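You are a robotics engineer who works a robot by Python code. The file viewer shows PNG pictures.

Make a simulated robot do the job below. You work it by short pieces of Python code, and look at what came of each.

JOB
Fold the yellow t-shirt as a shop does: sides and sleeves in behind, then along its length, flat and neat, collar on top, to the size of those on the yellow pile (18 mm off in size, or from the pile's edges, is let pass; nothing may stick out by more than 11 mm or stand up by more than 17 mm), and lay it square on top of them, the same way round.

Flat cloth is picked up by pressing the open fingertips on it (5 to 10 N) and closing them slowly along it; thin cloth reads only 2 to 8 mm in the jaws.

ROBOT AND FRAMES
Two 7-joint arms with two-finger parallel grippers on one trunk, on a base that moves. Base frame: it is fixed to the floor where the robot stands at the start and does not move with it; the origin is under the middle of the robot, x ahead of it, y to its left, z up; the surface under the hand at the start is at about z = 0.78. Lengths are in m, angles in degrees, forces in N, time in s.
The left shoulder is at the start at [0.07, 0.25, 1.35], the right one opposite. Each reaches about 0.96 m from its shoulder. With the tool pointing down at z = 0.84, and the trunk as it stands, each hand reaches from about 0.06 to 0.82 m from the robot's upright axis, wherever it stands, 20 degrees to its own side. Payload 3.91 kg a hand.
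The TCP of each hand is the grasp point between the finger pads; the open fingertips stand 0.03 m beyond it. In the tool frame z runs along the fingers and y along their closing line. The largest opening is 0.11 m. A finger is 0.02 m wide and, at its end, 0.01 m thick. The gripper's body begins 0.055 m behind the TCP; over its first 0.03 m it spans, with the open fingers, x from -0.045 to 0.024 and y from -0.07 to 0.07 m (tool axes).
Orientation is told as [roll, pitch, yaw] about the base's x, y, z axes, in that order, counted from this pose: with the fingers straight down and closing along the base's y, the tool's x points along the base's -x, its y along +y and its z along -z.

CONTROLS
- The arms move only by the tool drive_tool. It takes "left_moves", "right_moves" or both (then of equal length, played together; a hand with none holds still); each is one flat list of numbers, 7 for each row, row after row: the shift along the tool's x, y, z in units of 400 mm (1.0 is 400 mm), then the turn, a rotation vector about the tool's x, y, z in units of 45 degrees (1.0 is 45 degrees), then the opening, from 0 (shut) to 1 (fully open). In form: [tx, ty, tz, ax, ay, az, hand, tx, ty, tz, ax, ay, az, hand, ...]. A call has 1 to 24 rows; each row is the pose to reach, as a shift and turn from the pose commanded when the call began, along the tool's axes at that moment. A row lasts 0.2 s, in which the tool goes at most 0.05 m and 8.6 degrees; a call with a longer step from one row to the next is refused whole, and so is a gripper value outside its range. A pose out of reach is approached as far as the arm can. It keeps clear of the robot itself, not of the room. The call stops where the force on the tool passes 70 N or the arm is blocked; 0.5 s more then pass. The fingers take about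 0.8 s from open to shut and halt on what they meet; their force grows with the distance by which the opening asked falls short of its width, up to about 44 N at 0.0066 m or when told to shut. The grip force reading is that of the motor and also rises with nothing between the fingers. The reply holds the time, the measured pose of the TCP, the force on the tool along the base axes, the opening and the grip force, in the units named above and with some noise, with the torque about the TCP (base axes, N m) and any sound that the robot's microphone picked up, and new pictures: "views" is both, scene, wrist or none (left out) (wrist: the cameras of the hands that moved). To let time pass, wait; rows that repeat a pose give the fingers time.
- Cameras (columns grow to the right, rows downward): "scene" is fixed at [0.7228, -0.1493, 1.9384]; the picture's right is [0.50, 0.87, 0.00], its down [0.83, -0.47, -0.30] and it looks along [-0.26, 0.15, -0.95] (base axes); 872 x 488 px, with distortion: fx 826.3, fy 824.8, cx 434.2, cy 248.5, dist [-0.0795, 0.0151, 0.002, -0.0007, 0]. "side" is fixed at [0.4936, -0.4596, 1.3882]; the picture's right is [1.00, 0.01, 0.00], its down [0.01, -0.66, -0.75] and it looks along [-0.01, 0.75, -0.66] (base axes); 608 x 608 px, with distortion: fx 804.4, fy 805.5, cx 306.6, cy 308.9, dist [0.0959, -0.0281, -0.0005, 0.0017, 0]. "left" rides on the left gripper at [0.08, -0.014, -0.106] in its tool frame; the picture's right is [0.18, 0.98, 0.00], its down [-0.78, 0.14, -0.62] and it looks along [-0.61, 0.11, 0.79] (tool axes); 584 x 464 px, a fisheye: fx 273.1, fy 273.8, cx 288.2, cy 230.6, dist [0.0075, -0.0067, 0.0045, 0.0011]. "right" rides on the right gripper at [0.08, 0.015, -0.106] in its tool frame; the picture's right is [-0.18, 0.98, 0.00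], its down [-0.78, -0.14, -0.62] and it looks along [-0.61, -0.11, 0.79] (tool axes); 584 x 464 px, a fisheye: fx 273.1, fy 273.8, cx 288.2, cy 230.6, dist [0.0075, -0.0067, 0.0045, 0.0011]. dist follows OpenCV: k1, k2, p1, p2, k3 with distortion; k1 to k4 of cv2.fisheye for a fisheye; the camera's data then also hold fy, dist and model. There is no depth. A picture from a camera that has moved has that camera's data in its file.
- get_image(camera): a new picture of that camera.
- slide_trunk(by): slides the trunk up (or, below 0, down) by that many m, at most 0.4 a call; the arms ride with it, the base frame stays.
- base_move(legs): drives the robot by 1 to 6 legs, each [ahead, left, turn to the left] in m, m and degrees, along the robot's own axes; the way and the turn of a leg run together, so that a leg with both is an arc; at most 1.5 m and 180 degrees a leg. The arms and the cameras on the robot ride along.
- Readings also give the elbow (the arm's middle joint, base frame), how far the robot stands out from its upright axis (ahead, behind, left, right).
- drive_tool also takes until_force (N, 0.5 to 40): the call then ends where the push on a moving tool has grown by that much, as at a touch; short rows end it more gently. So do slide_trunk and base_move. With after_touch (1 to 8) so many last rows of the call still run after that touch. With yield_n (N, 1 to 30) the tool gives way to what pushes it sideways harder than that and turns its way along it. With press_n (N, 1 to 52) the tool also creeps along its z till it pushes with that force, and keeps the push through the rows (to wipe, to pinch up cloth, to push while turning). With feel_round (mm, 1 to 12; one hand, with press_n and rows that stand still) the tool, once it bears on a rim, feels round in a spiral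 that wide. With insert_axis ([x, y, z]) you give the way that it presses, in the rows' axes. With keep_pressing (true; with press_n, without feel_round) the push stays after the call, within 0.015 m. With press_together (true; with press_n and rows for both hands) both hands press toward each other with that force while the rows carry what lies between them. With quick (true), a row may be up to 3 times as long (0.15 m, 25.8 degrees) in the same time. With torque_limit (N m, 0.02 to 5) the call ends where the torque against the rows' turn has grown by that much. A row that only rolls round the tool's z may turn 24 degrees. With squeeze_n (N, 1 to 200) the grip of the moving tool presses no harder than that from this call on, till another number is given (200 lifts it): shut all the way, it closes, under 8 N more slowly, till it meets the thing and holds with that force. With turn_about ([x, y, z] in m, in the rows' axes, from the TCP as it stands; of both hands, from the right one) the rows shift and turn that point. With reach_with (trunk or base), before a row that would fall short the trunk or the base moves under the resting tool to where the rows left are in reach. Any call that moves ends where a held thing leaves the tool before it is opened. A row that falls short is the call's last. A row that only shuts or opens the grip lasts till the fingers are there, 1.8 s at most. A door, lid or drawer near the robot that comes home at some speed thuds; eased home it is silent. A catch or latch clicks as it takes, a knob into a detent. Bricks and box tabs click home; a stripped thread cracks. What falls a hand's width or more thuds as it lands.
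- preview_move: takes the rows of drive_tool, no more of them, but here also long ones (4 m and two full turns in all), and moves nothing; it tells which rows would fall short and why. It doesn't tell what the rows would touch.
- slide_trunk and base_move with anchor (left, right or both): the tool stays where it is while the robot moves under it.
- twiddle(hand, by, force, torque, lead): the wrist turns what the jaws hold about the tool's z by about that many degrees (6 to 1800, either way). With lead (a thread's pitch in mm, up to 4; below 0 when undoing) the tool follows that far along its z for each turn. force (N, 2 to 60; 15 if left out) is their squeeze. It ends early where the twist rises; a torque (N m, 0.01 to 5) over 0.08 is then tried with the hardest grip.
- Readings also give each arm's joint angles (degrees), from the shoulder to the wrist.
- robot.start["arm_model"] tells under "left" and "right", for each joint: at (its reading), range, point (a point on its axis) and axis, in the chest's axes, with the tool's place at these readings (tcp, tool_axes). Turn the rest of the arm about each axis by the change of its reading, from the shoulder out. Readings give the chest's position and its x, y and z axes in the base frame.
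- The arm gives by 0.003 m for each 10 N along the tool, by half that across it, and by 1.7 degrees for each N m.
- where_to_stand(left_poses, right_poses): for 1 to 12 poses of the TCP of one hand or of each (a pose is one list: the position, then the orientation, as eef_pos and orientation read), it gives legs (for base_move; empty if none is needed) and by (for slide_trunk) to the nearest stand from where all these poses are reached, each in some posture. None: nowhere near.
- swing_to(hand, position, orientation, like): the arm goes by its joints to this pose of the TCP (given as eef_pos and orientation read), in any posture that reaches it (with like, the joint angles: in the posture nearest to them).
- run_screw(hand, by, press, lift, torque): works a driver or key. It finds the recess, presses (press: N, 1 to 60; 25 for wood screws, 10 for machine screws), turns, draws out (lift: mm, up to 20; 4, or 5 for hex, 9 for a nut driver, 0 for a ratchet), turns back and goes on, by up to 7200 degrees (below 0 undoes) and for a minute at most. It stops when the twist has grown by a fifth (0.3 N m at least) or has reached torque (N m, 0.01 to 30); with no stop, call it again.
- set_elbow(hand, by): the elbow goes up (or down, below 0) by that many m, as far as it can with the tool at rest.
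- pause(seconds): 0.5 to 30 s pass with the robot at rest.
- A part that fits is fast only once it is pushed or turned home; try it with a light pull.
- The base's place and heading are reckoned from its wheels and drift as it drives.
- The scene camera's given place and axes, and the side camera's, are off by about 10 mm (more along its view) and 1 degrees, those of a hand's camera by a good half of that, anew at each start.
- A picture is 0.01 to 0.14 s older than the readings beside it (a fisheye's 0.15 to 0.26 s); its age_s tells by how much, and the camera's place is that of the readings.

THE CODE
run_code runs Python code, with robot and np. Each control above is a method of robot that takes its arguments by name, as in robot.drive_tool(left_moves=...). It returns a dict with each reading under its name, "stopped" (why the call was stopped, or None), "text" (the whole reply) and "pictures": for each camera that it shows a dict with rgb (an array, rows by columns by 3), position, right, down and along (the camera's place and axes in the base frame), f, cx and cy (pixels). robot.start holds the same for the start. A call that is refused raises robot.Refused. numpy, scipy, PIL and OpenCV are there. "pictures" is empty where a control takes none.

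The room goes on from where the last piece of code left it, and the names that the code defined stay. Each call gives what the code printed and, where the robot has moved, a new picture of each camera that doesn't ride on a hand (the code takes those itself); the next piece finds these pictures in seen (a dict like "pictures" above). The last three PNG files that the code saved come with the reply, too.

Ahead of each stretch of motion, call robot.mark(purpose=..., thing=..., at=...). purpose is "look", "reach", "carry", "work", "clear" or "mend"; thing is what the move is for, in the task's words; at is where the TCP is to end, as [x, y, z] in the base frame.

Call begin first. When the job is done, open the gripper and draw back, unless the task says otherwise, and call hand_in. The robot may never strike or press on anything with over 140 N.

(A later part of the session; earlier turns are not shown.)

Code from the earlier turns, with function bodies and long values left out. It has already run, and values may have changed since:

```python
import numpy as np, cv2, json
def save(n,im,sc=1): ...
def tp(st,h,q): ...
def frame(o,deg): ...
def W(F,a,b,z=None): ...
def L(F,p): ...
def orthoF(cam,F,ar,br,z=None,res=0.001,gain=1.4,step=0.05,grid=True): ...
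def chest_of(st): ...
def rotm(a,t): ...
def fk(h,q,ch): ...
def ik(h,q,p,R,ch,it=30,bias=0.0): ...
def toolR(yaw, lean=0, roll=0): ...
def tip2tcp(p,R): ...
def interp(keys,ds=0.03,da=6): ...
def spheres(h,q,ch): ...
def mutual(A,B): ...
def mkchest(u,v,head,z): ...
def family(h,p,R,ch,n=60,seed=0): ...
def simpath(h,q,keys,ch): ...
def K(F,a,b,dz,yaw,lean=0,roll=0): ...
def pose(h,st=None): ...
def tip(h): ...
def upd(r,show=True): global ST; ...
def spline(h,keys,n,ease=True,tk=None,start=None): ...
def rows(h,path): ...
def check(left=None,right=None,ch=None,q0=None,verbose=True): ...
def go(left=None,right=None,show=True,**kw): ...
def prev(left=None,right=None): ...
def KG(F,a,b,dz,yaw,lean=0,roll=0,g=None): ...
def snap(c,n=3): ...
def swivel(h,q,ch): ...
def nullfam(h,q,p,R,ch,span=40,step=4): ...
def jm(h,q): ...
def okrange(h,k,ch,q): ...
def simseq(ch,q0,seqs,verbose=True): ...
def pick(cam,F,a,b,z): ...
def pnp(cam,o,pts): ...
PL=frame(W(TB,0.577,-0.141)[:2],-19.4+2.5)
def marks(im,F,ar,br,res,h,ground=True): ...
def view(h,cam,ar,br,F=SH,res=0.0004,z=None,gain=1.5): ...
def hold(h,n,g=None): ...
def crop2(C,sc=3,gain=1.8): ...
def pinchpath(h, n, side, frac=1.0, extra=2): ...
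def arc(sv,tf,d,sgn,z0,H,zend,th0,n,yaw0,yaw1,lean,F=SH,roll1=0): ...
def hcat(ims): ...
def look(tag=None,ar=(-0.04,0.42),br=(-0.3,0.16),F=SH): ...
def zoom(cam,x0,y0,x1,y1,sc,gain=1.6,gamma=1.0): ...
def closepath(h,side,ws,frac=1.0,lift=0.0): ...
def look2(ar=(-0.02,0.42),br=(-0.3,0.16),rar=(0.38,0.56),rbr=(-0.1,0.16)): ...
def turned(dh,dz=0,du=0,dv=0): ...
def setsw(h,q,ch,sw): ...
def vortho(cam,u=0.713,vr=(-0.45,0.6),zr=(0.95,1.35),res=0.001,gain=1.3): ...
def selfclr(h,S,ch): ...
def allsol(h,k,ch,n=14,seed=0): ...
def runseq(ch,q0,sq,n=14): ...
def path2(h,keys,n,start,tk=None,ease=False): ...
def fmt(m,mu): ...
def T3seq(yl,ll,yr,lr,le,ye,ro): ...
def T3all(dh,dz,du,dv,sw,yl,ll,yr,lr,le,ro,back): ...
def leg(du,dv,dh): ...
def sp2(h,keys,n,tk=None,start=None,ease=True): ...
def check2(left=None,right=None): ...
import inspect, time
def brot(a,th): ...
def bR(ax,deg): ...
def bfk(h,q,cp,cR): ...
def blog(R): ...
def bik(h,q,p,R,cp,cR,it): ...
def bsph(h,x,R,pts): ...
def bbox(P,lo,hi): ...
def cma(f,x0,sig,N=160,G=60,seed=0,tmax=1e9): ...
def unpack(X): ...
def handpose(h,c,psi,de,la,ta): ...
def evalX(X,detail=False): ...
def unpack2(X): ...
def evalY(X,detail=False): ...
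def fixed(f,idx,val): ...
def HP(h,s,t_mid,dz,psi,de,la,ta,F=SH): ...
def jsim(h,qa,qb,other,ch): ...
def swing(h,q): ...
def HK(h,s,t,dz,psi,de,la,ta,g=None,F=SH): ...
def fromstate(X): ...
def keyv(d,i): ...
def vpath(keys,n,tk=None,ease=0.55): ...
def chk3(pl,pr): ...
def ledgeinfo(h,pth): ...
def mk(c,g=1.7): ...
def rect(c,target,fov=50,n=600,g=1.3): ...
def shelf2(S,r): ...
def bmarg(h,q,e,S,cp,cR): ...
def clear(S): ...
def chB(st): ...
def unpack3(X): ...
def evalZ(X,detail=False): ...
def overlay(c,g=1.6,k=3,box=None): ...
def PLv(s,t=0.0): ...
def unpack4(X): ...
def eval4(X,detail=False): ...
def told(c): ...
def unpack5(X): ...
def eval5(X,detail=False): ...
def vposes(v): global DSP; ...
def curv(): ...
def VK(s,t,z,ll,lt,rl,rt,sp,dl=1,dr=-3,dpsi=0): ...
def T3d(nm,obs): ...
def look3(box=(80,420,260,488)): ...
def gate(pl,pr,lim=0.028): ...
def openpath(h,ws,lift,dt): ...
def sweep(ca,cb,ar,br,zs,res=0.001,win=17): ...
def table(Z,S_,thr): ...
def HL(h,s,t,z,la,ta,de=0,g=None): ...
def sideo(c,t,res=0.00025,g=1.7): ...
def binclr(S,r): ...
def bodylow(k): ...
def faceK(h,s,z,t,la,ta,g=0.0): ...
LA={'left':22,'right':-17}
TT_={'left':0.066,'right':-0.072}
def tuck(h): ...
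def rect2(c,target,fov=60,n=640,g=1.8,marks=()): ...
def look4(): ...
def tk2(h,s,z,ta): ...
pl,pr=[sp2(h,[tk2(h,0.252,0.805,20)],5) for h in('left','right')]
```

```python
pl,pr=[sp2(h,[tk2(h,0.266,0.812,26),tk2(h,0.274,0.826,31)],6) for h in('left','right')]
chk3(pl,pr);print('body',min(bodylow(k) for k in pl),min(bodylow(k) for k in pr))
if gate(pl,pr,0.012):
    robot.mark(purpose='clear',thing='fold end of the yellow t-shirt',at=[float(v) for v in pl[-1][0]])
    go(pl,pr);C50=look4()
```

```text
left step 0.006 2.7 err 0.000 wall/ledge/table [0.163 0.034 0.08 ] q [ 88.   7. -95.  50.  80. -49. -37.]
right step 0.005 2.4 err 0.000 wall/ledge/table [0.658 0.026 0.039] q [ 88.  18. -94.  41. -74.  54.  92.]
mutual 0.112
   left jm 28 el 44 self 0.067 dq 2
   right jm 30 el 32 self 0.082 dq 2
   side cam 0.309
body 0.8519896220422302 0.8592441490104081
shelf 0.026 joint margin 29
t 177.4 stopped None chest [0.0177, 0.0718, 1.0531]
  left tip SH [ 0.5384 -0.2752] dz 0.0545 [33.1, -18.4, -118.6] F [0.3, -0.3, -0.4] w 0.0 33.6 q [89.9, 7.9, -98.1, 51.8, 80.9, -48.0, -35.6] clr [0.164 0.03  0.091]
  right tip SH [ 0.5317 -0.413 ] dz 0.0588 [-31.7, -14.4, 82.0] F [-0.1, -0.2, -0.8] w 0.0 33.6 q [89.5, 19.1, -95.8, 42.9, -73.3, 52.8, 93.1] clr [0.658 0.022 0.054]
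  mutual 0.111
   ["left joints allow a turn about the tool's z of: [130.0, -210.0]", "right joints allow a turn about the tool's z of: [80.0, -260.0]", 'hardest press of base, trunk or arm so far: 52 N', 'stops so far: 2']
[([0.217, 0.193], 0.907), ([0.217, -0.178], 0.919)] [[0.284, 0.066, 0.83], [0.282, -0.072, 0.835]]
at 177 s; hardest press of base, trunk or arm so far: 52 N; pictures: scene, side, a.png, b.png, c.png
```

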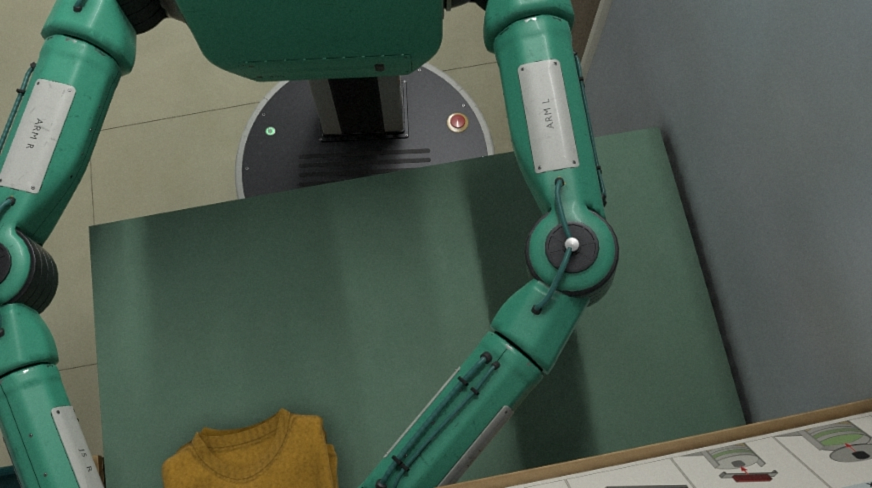

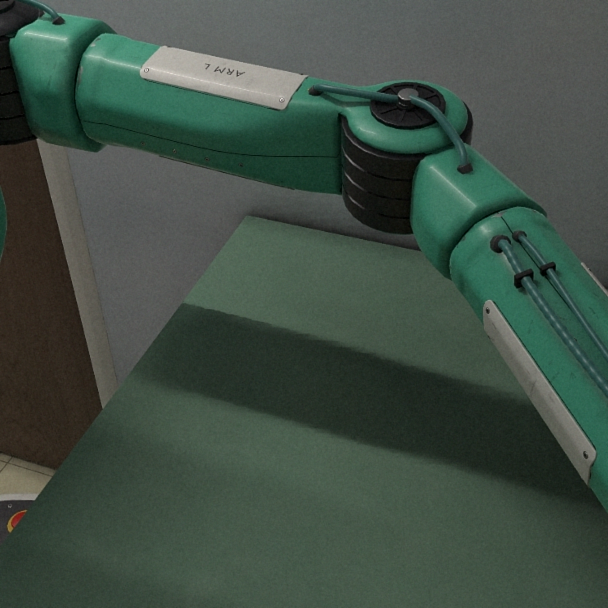

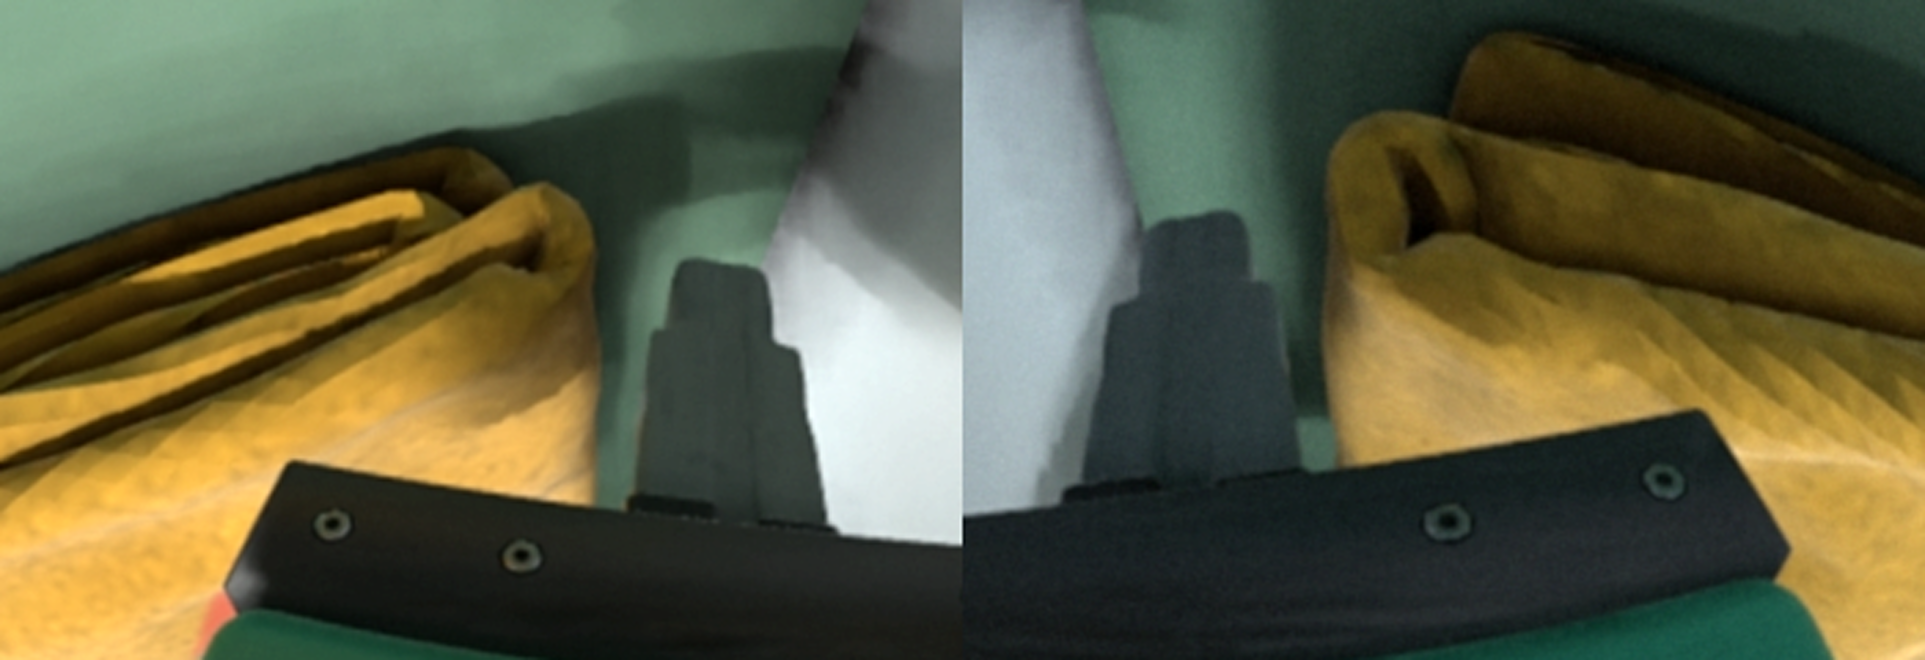

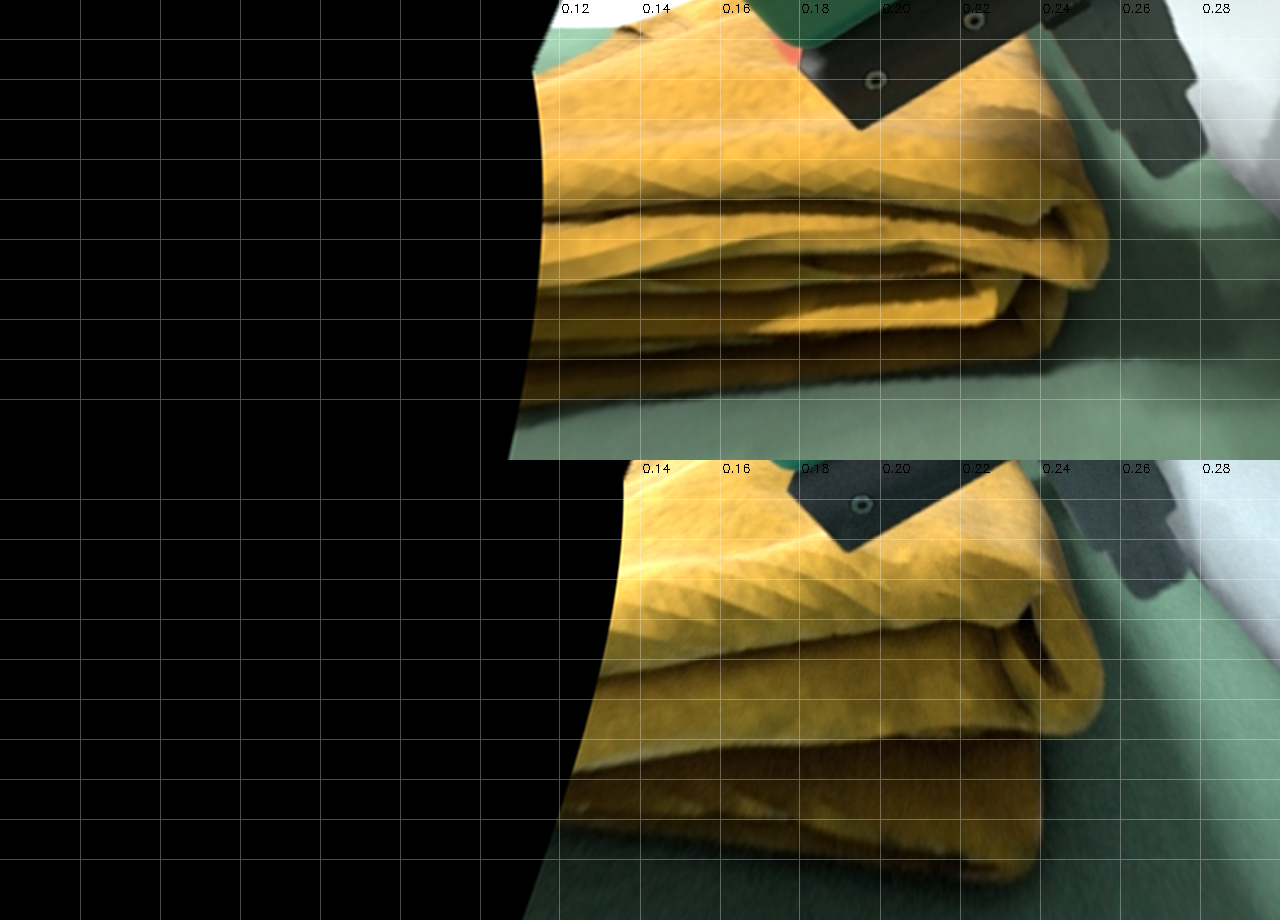

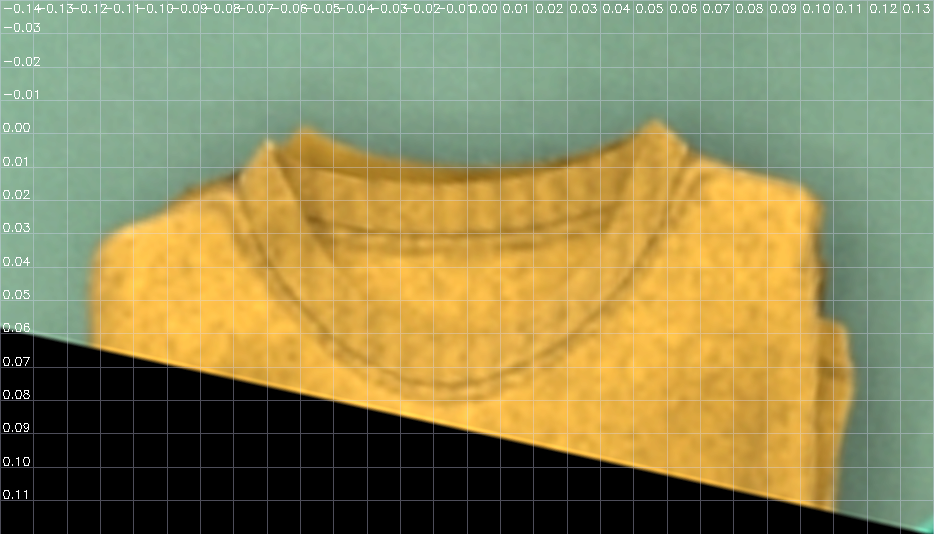

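```python
TS={'left':0.070,'right':-0.076};ZS={'left':0.841,'right':0.844};LS={'left':16,'right':-14}
def ksA(h): return [HL(h,0.278,TS[h],0.866,LA[h],43,0,0),HL(h,0.235,TS[h],0.874,LS[h],44,0,0),HL(h,0.203,TS[h],0.864,LS[h],37,0,0),HL(h,0.202,TS[h],ZS[h],LS[h],32,0,0)]
pl,pr=[sp2(h,ksA(h),11) for h in('left','right')]
chk3(pl,pr);print('body',min(bodylow(k) for k in pl),min(bodylow(k) for k in pr))
if gate(pl,pr,0.012):
    robot.mark(purpose='reach',thing='top half of the yellow t-shirt, near the fold',at=[float(v) for v in pl[-1][0]])
    go(pl,pr);C51=look4()
```

```text
left step 0.024 4.4 err 0.000 wall/ledge/table [0.153 0.024 0.093] q [  95.   12. -104.   72.   71.  -55.  -14.]
right step 0.024 4.6 err 0.000 wall/ledge/table [0.658 0.022 0.054] q [  96.   33. -104.   71.  -83.   46.  113.]
mutual 0.103
   left jm 31 el 52 self 0.063 dq 6
   right jm 42 el 44 self 0.092 dq 8
   side cam 0.291
body 0.8626100789219763 0.8693146562968974
shelf 0.022 joint margin 31
t 180.7 stopped None chest [0.0172, 0.0719, 1.0509]
  left tip SH [ 0.4571 -0.2671] dz 0.0666 [33.0, -13.8, -115.5] F [0.3, 0.0, -0.2] w 0.0 33.6 q [95.0, 12.8, -102.2, 73.4, 69.9, -56.0, -13.4] clr [0.153 0.038 0.103]
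  right tip SH [ 0.4523 -0.4137] dz 0.0682 [-33.3, -11.8, 80.7] F [0.0, -0.4, -0.8] w 0.0 33.9 q [95.5, 33.3, -103.3, 72.5, -84.5, 46.4, 113.9] clr [0.658 0.03  0.064]
  mutual 0.105
   ["left joints allow a turn about the tool's z of: [160.0, -230.0]", "right joints allow a turn about the tool's z of: [60.0, -280.0]", 'hardest press of base, trunk or arm so far: 52 N', 'stops so far: 2']
[([0.128, 0.188], 0.928), ([0.132, -0.176], 0.931)] [[0.202, 0.071, 0.842], [0.203, -0.076, 0.844]]
at 181 s; hardest press of base, trunk or arm so far: 52 N; pictures: scene, side, a.png, b.png, c.png
```

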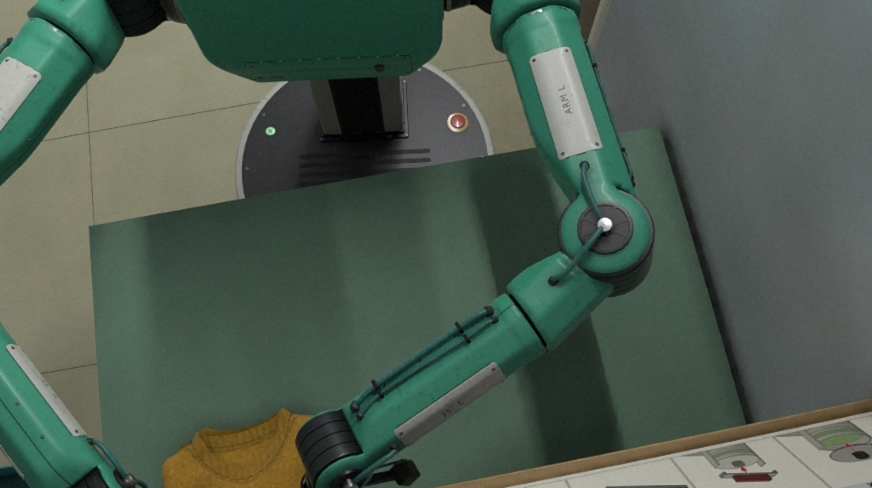

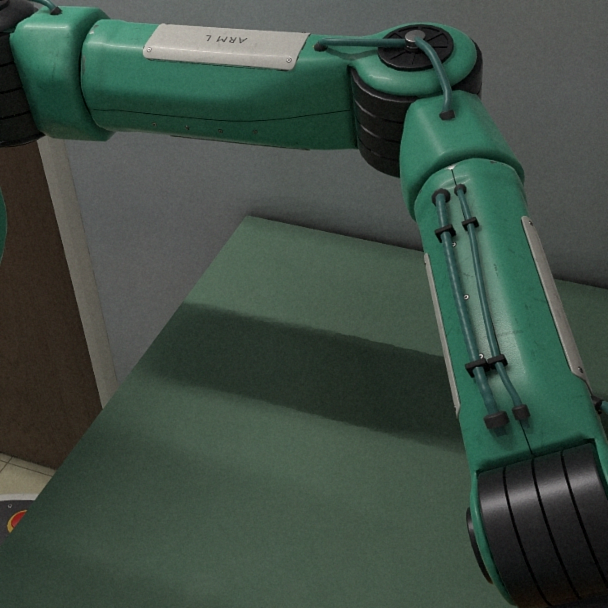

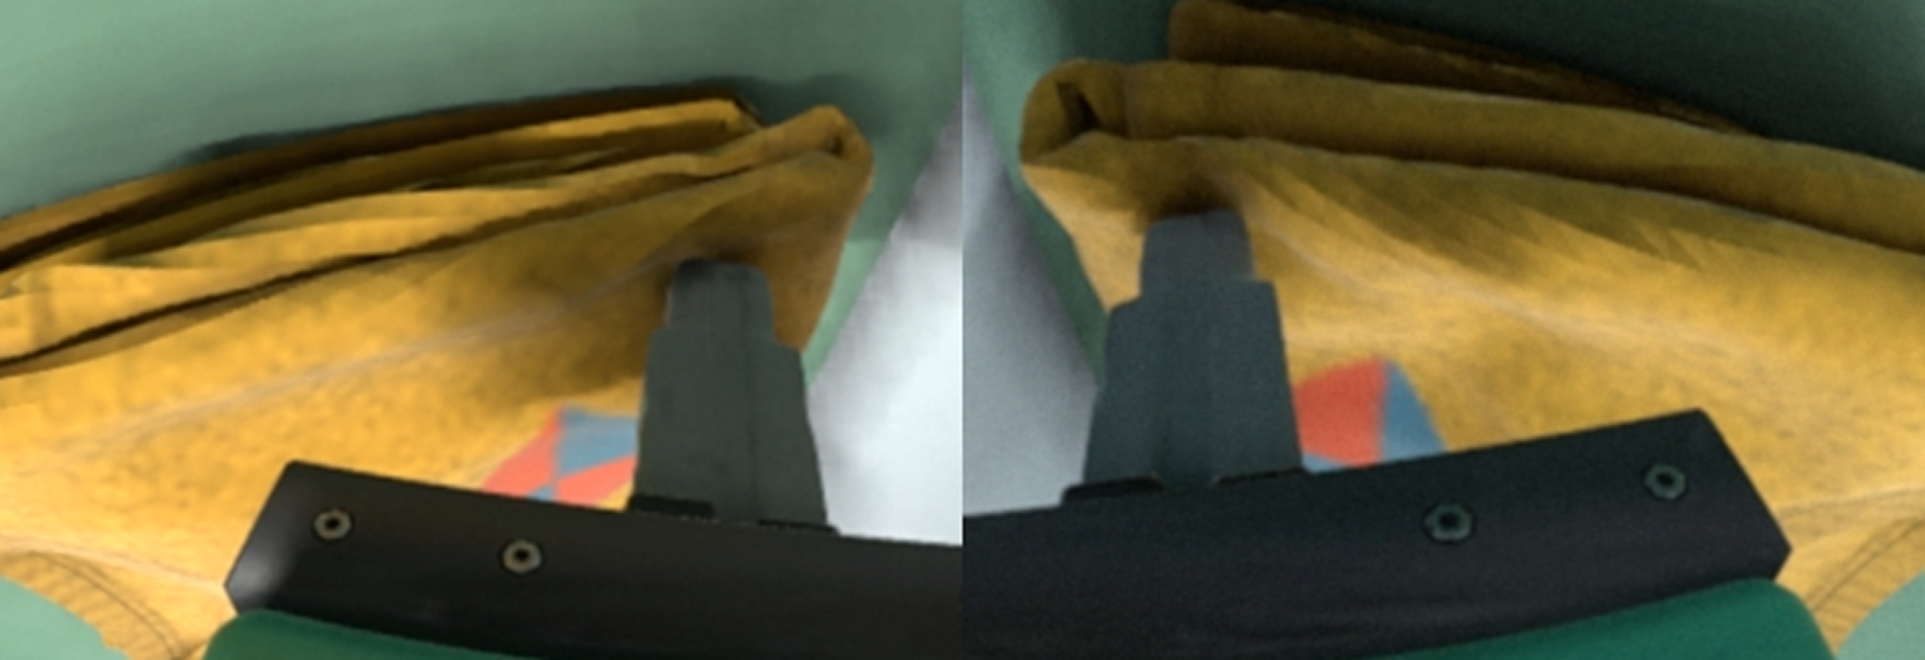

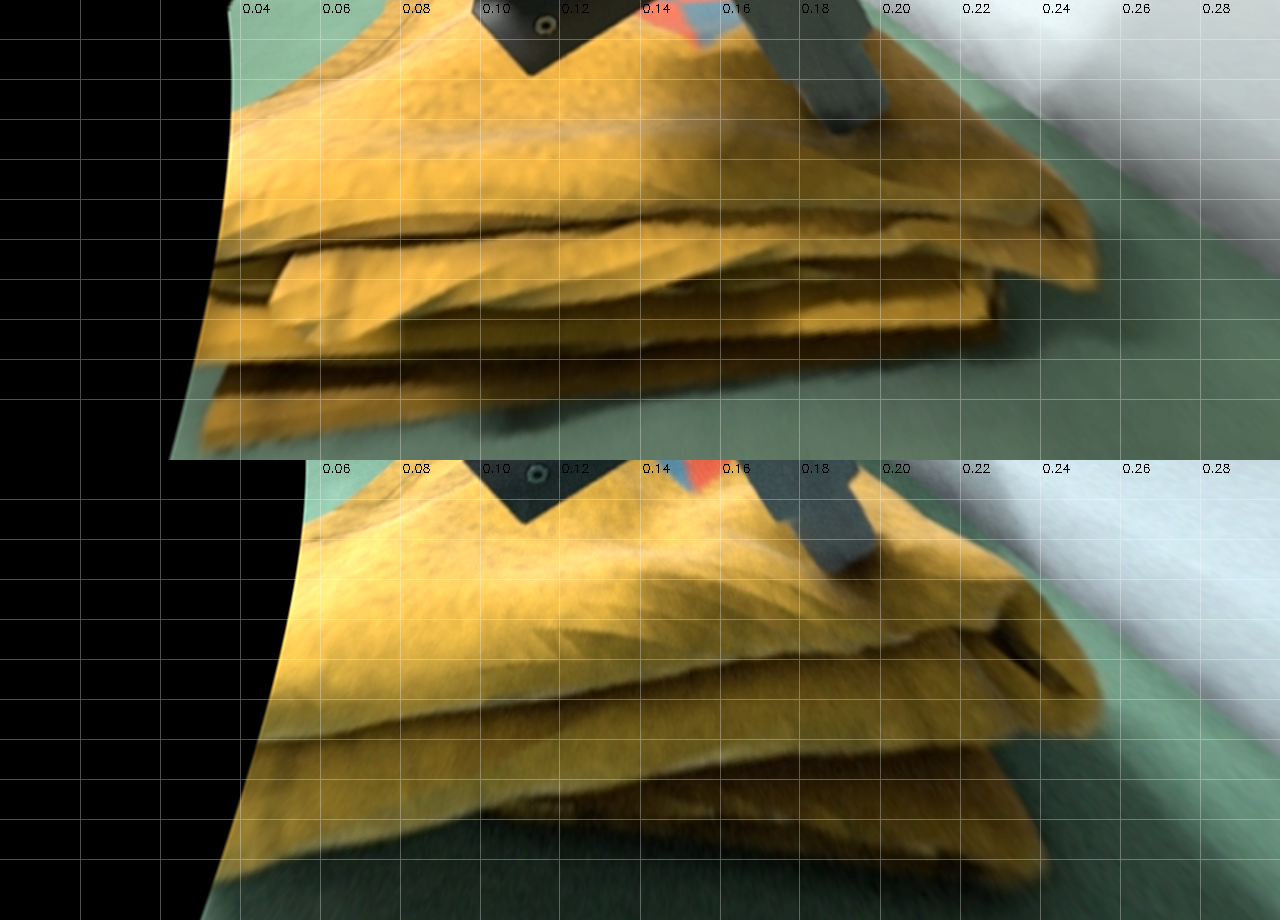

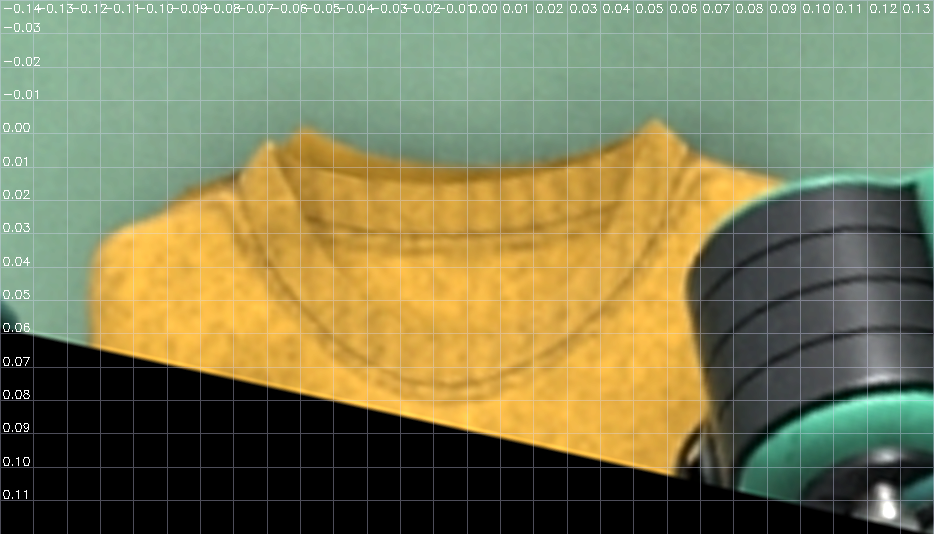

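```python
pl=sp2('left',[HL('left',0.206,TS['left'],0.8385,16,32,0,0),HL('left',0.228,TS['left']+0.001,0.8375,16,32,0,0)],7,tk=[0,0.3,1])
pr=sp2('right',[HL('right',0.206,TS['right'],0.841,-14,32,0,0),HL('right',0.222,TS['right']+0.002,0.840,-14,32,0,0)],7,tk=[0,0.3,1])
if gate(pl,pr,0.012):
    robot.mark(purpose='work',thing='shift the top half of the yellow t-shirt to shorten the packet',at=[float(v) for v in pl[-1][0]])
    go(pl,pr);C52=look4()
```

```text
shelf 0.026 joint margin 34
t 182.6 stopped None chest [0.0173, 0.0718, 1.0509]
  left tip SH [ 0.4836 -0.2683] dz 0.0614 [33.0, -13.2, -115.5] F [-0.1, -0.1, -0.2] w 0.0 34.2 q [93.6, 11.0, -101.4, 66.9, 71.6, -55.1, -18.7] clr [0.164 0.03  0.098]
  right tip SH [ 0.4706 -0.4125] dz 0.0644 [-32.7, -12.1, 80.7] F [-0.4, -0.4, -0.4] w 0.0 34.0 q [94.2, 30.4, -102.1, 67.0, -82.4, 47.4, 110.5] clr [0.658 0.024 0.062]
  mutual 0.103
   ["left joints allow a turn about the tool's z of: [150.0, -200.0]", "right joints allow a turn about the tool's z of: [60.0, -280.0]", 'hardest press of base, trunk or arm so far: 52 N', 'stops so far: 2']
[([0.155, 0.187], 0.924), ([0.151, -0.175], 0.927)] [[0.229, 0.071, 0.837], [0.221, -0.074, 0.84]]
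at 183 s; hardest press of base, trunk or arm so far: 52 N; pictures: scene, side, a.png, b.png, c.png
```

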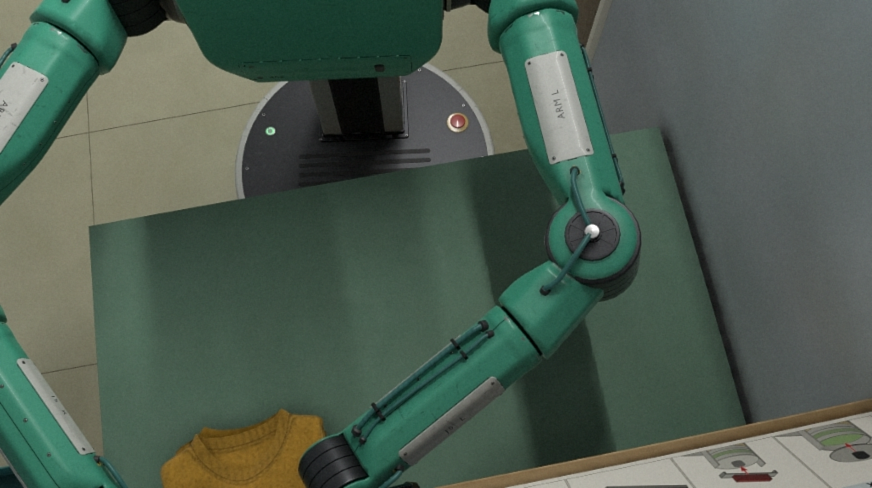

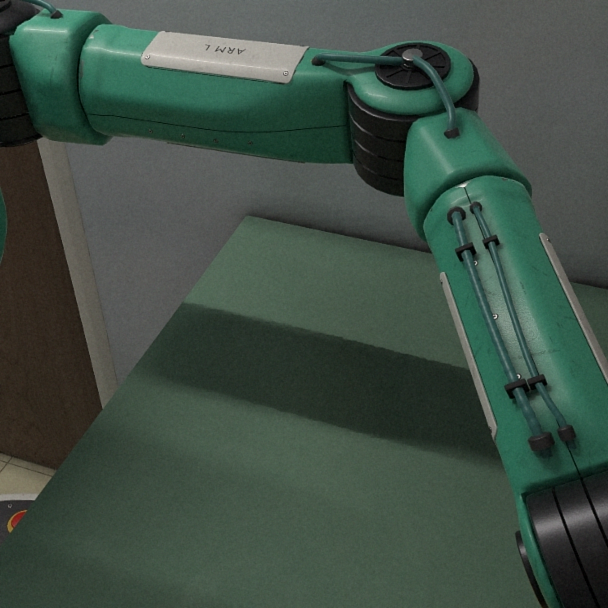

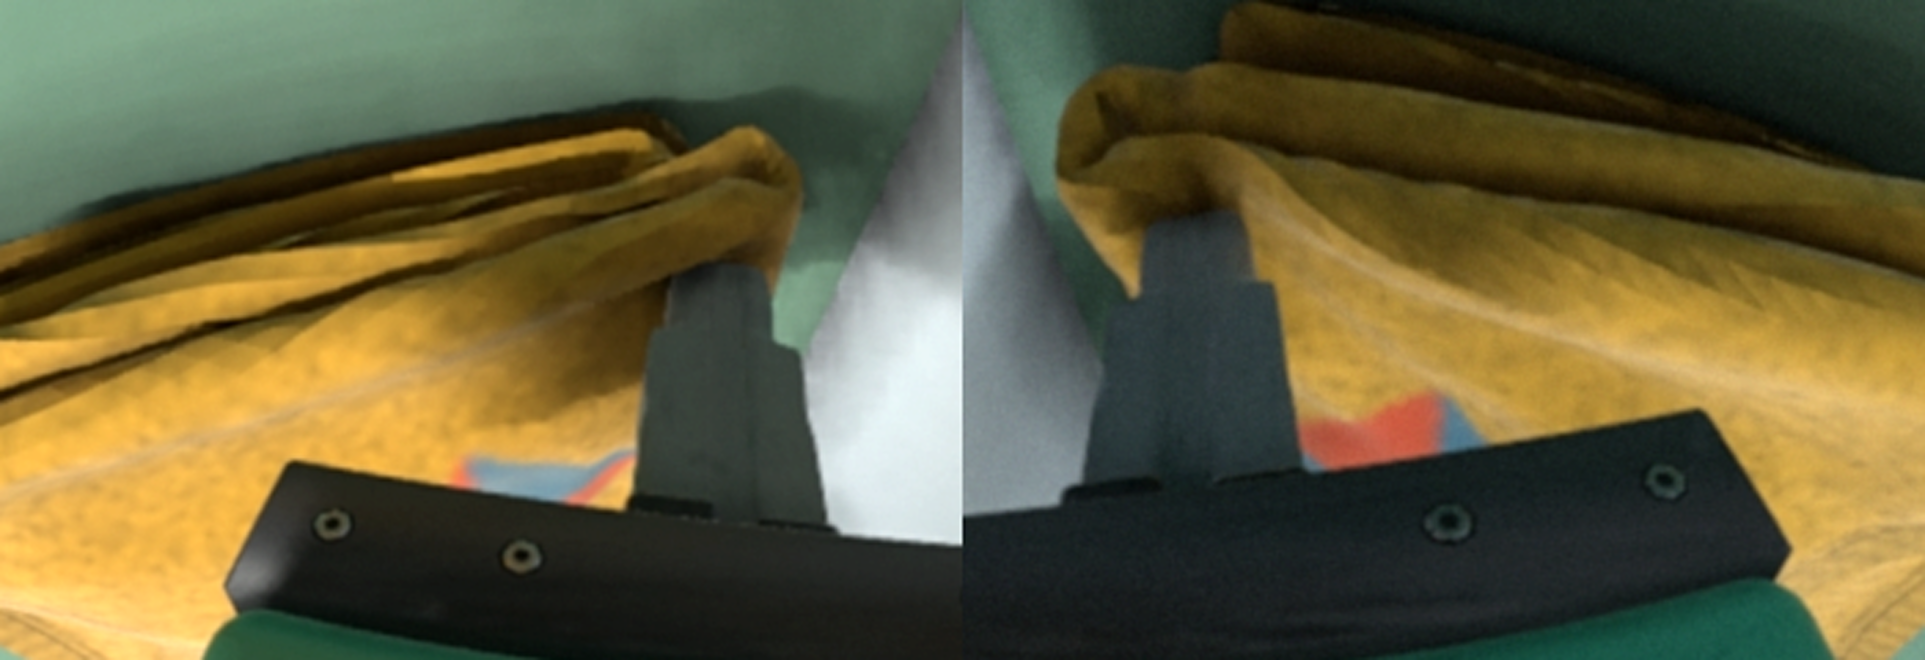

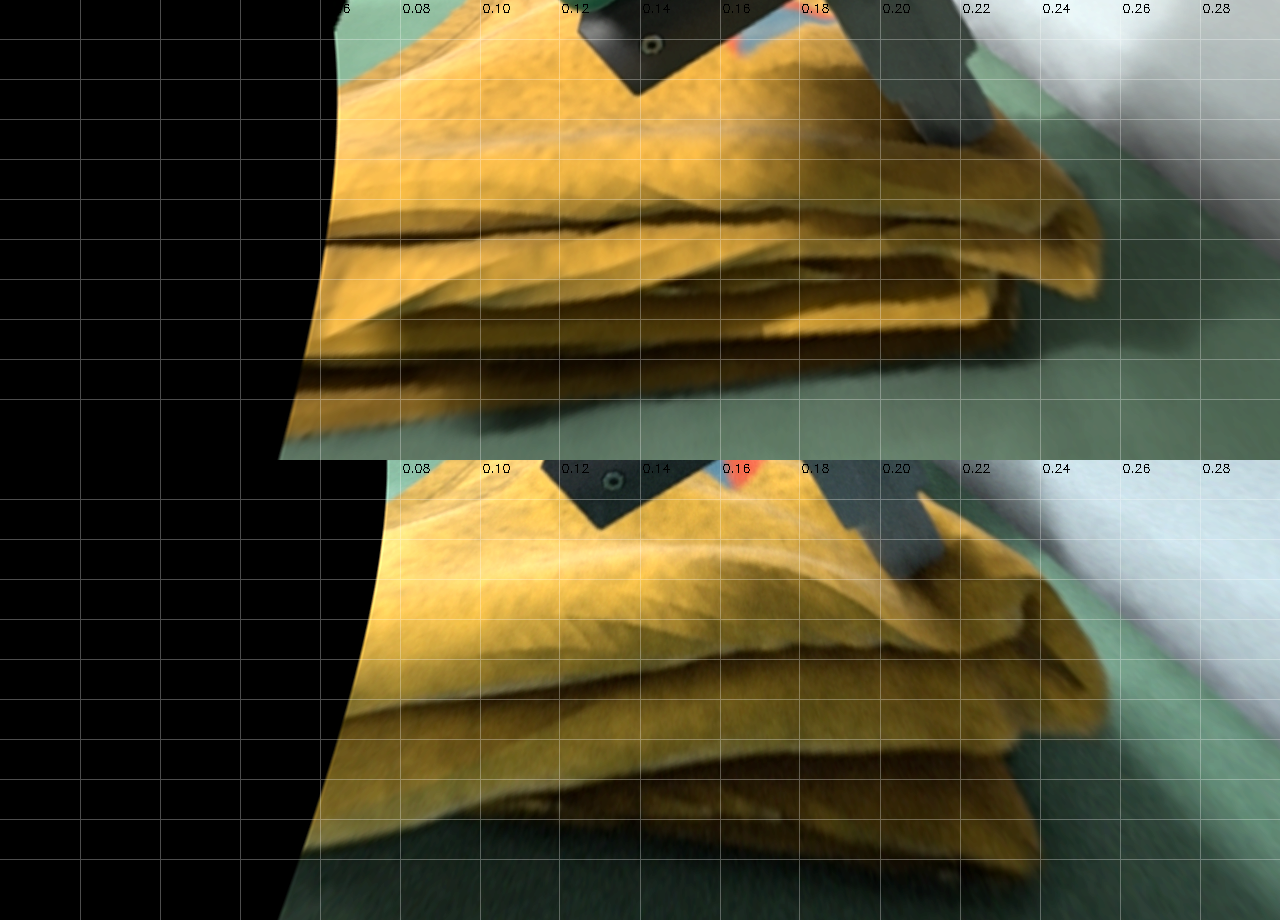

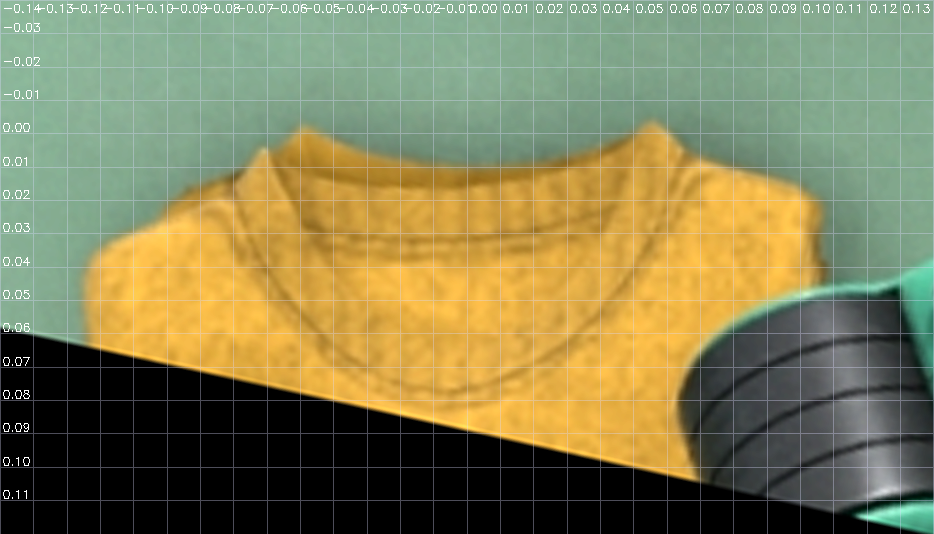

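```python
def ksB(h,s0): return [HL(h,s0-0.002,TS[h],0.856,LS[h],33,0,0),HL(h,0.203,TS[h],0.858,LS[h],33,0,0),HL(h,0.198,TS[h],0.838,LS[h],32,0,0)]
pl=sp2('left',ksB('left',0.229),8);pr=sp2('right',ksB('right',0.221),8)
if gate(pl,pr,0.008):
    robot.mark(purpose='mend',thing='top half of the yellow t-shirt, firmer touch near the fold',at=[float(v) for v in pl[-1][0]])
    go(pl,pr)
    go(hold('left',7),hold('right',7),press_n=2)
    print([np.round([*L(PL,tip(h)),tip(h)[2]],4).tolist() for h in('left','right')])
```

```text
shelf 0.014 joint margin 34
t 184.6 stopped None chest [0.0172, 0.0718, 1.0511]
  left tip SH [ 0.4528 -0.2674] dz 0.0616 [33.1, -13.5, -115.5] F [0.5, -0.1, 0.1] w 0.0 33.7 q [94.7, 12.9, -102.4, 74.2, 69.0, -56.1, -12.4] clr [0.152 0.044 0.098]
  right tip SH [ 0.4473 -0.4143] dz 0.0629 [-32.6, -11.5, 80.6] F [0.1, -0.8, -0.3] w 0.0 33.9 q [96.2, 33.4, -105.2, 73.3, -84.0, 45.8, 114.4] clr [0.658 0.035 0.06 ]
  mutual 0.104
   ["left joints allow a turn about the tool's z of: [160.0, -230.0]", "right joints allow a turn about the tool's z of: [60.0, -280.0]", 'hardest press of base, trunk or arm so far: 52 N', 'stops so far: 2']
t 186.2 stopped None chest [0.0169, 0.0719, 1.0511]
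  left tip SH [ 0.4552 -0.2686] dz 0.0587 [33.1, -13.5, -115.5] F [-0.1, 0.2, 0.4] w 0.0 34.0 q [94.4, 12.5, -102.4, 73.4, 69.1, -55.9, -12.8] clr [0.155 0.045 0.095]
  right tip SH [ 0.4491 -0.413 ] dz 0.0590 [-32.6, -11.4, 80.6] F [-0.5, -0.8, 0.7] w 0.0 33.7 q [95.8, 33.0, -105.2, 72.7, -84.0, 45.6, 114.3] clr [0.658 0.038 0.056]
  mutual 0.102
   ['left_mean force: [0.16, -0.1, 0.17]', 'right_mean force: [-0.17, -0.77, 0.13]', "left joints allow a turn about the tool's z of: [160.0, -230.0]", "right joints allow a turn about the tool's z of: [60.0, -280.0]", 'hardest press of base, trunk or arm so far: 52 N', 'stops so far: 2']
[[0.2002, 0.0691, 0.8346], [0.1999, -0.0753, 0.8348]]
at 186 s; hardest press of base, trunk or arm so far: 52 N; pictures: scene, side
```

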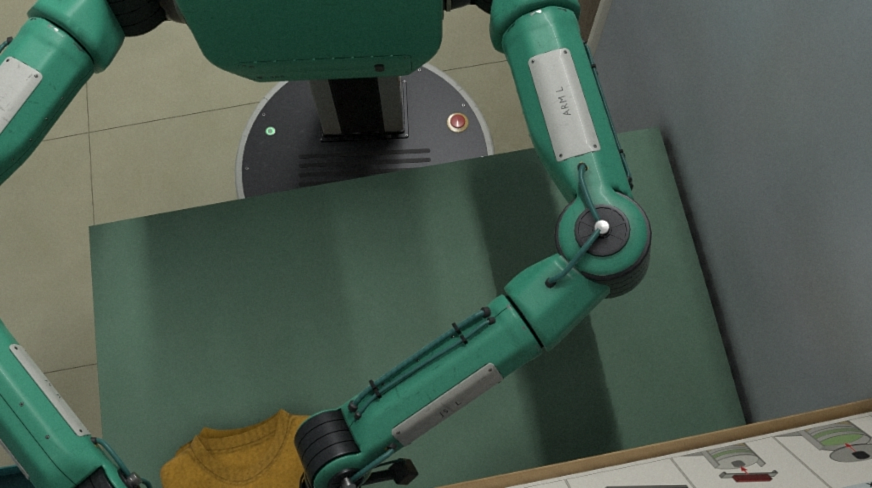

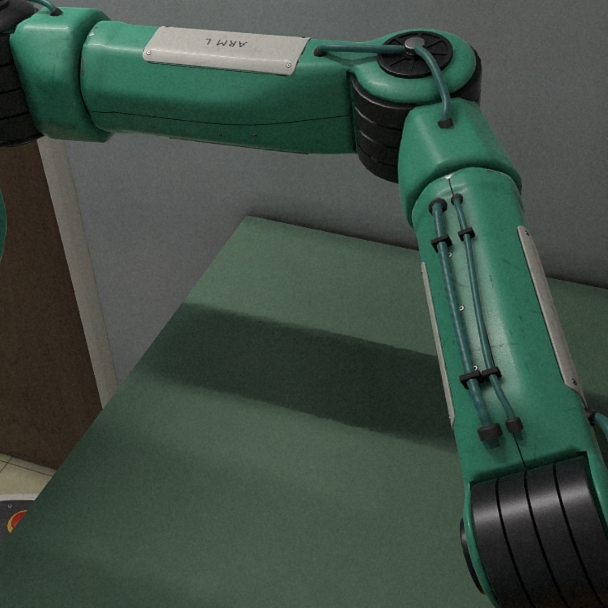

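```python
pl=sp2('left',[HL('left',0.203,0.0695,0.8333,16,32,0,0),HL('left',0.2145,0.0705,0.8330,16,32,0,0)],6,tk=[0,0.3,1])
pr=sp2('right',[HL('right',0.202,-0.075,0.8348,-14,32,0,0),HL('right',0.209,-0.074,0.8348,-14,32,0,0)],6,tk=[0,0.3,1])
robot.mark(purpose='work',thing='shift the top half of the yellow t-shirt to shorten the packet',at=[float(v) for v in pl[-1][0]])
go(pl,pr);C53=look4()
```

```text
t 187.8 stopped None chest [0.0168, 0.072, 1.051]
  left tip SH [ 0.4689 -0.2684] dz 0.0569 [32.9, -13.7, -115.9] F [-0.7, 0.3, 0.5] w 0.0 33.7 q [93.6, 12.0, -101.8, 70.3, 70.3, -54.9, -16.1] clr [0.159 0.04  0.093]
  right tip SH [ 0.4582 -0.4117] dz 0.0589 [-32.7, -11.9, 80.7] F [-1.0, 0.1, 0.3] w 0.0 34.7 q [95.1, 31.8, -104.4, 70.3, -82.9, 45.7, 112.7] clr [0.658 0.034 0.056]
  mutual 0.102
   ["left joints allow a turn about the tool's z of: [150.0, -230.0]", "right joints allow a turn about the tool's z of: [60.0, -280.0]", 'hardest press of base, trunk or arm so far: 52 N', 'stops so far: 2']
[([0.141, 0.188], 0.918), ([0.139, -0.174], 0.922)] [[0.214, 0.07, 0.833], [0.209, -0.074, 0.835]]
at 188 s; hardest press of base, trunk or arm so far: 52 N; pictures: scene, side, a.png, b.png, c.png
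```

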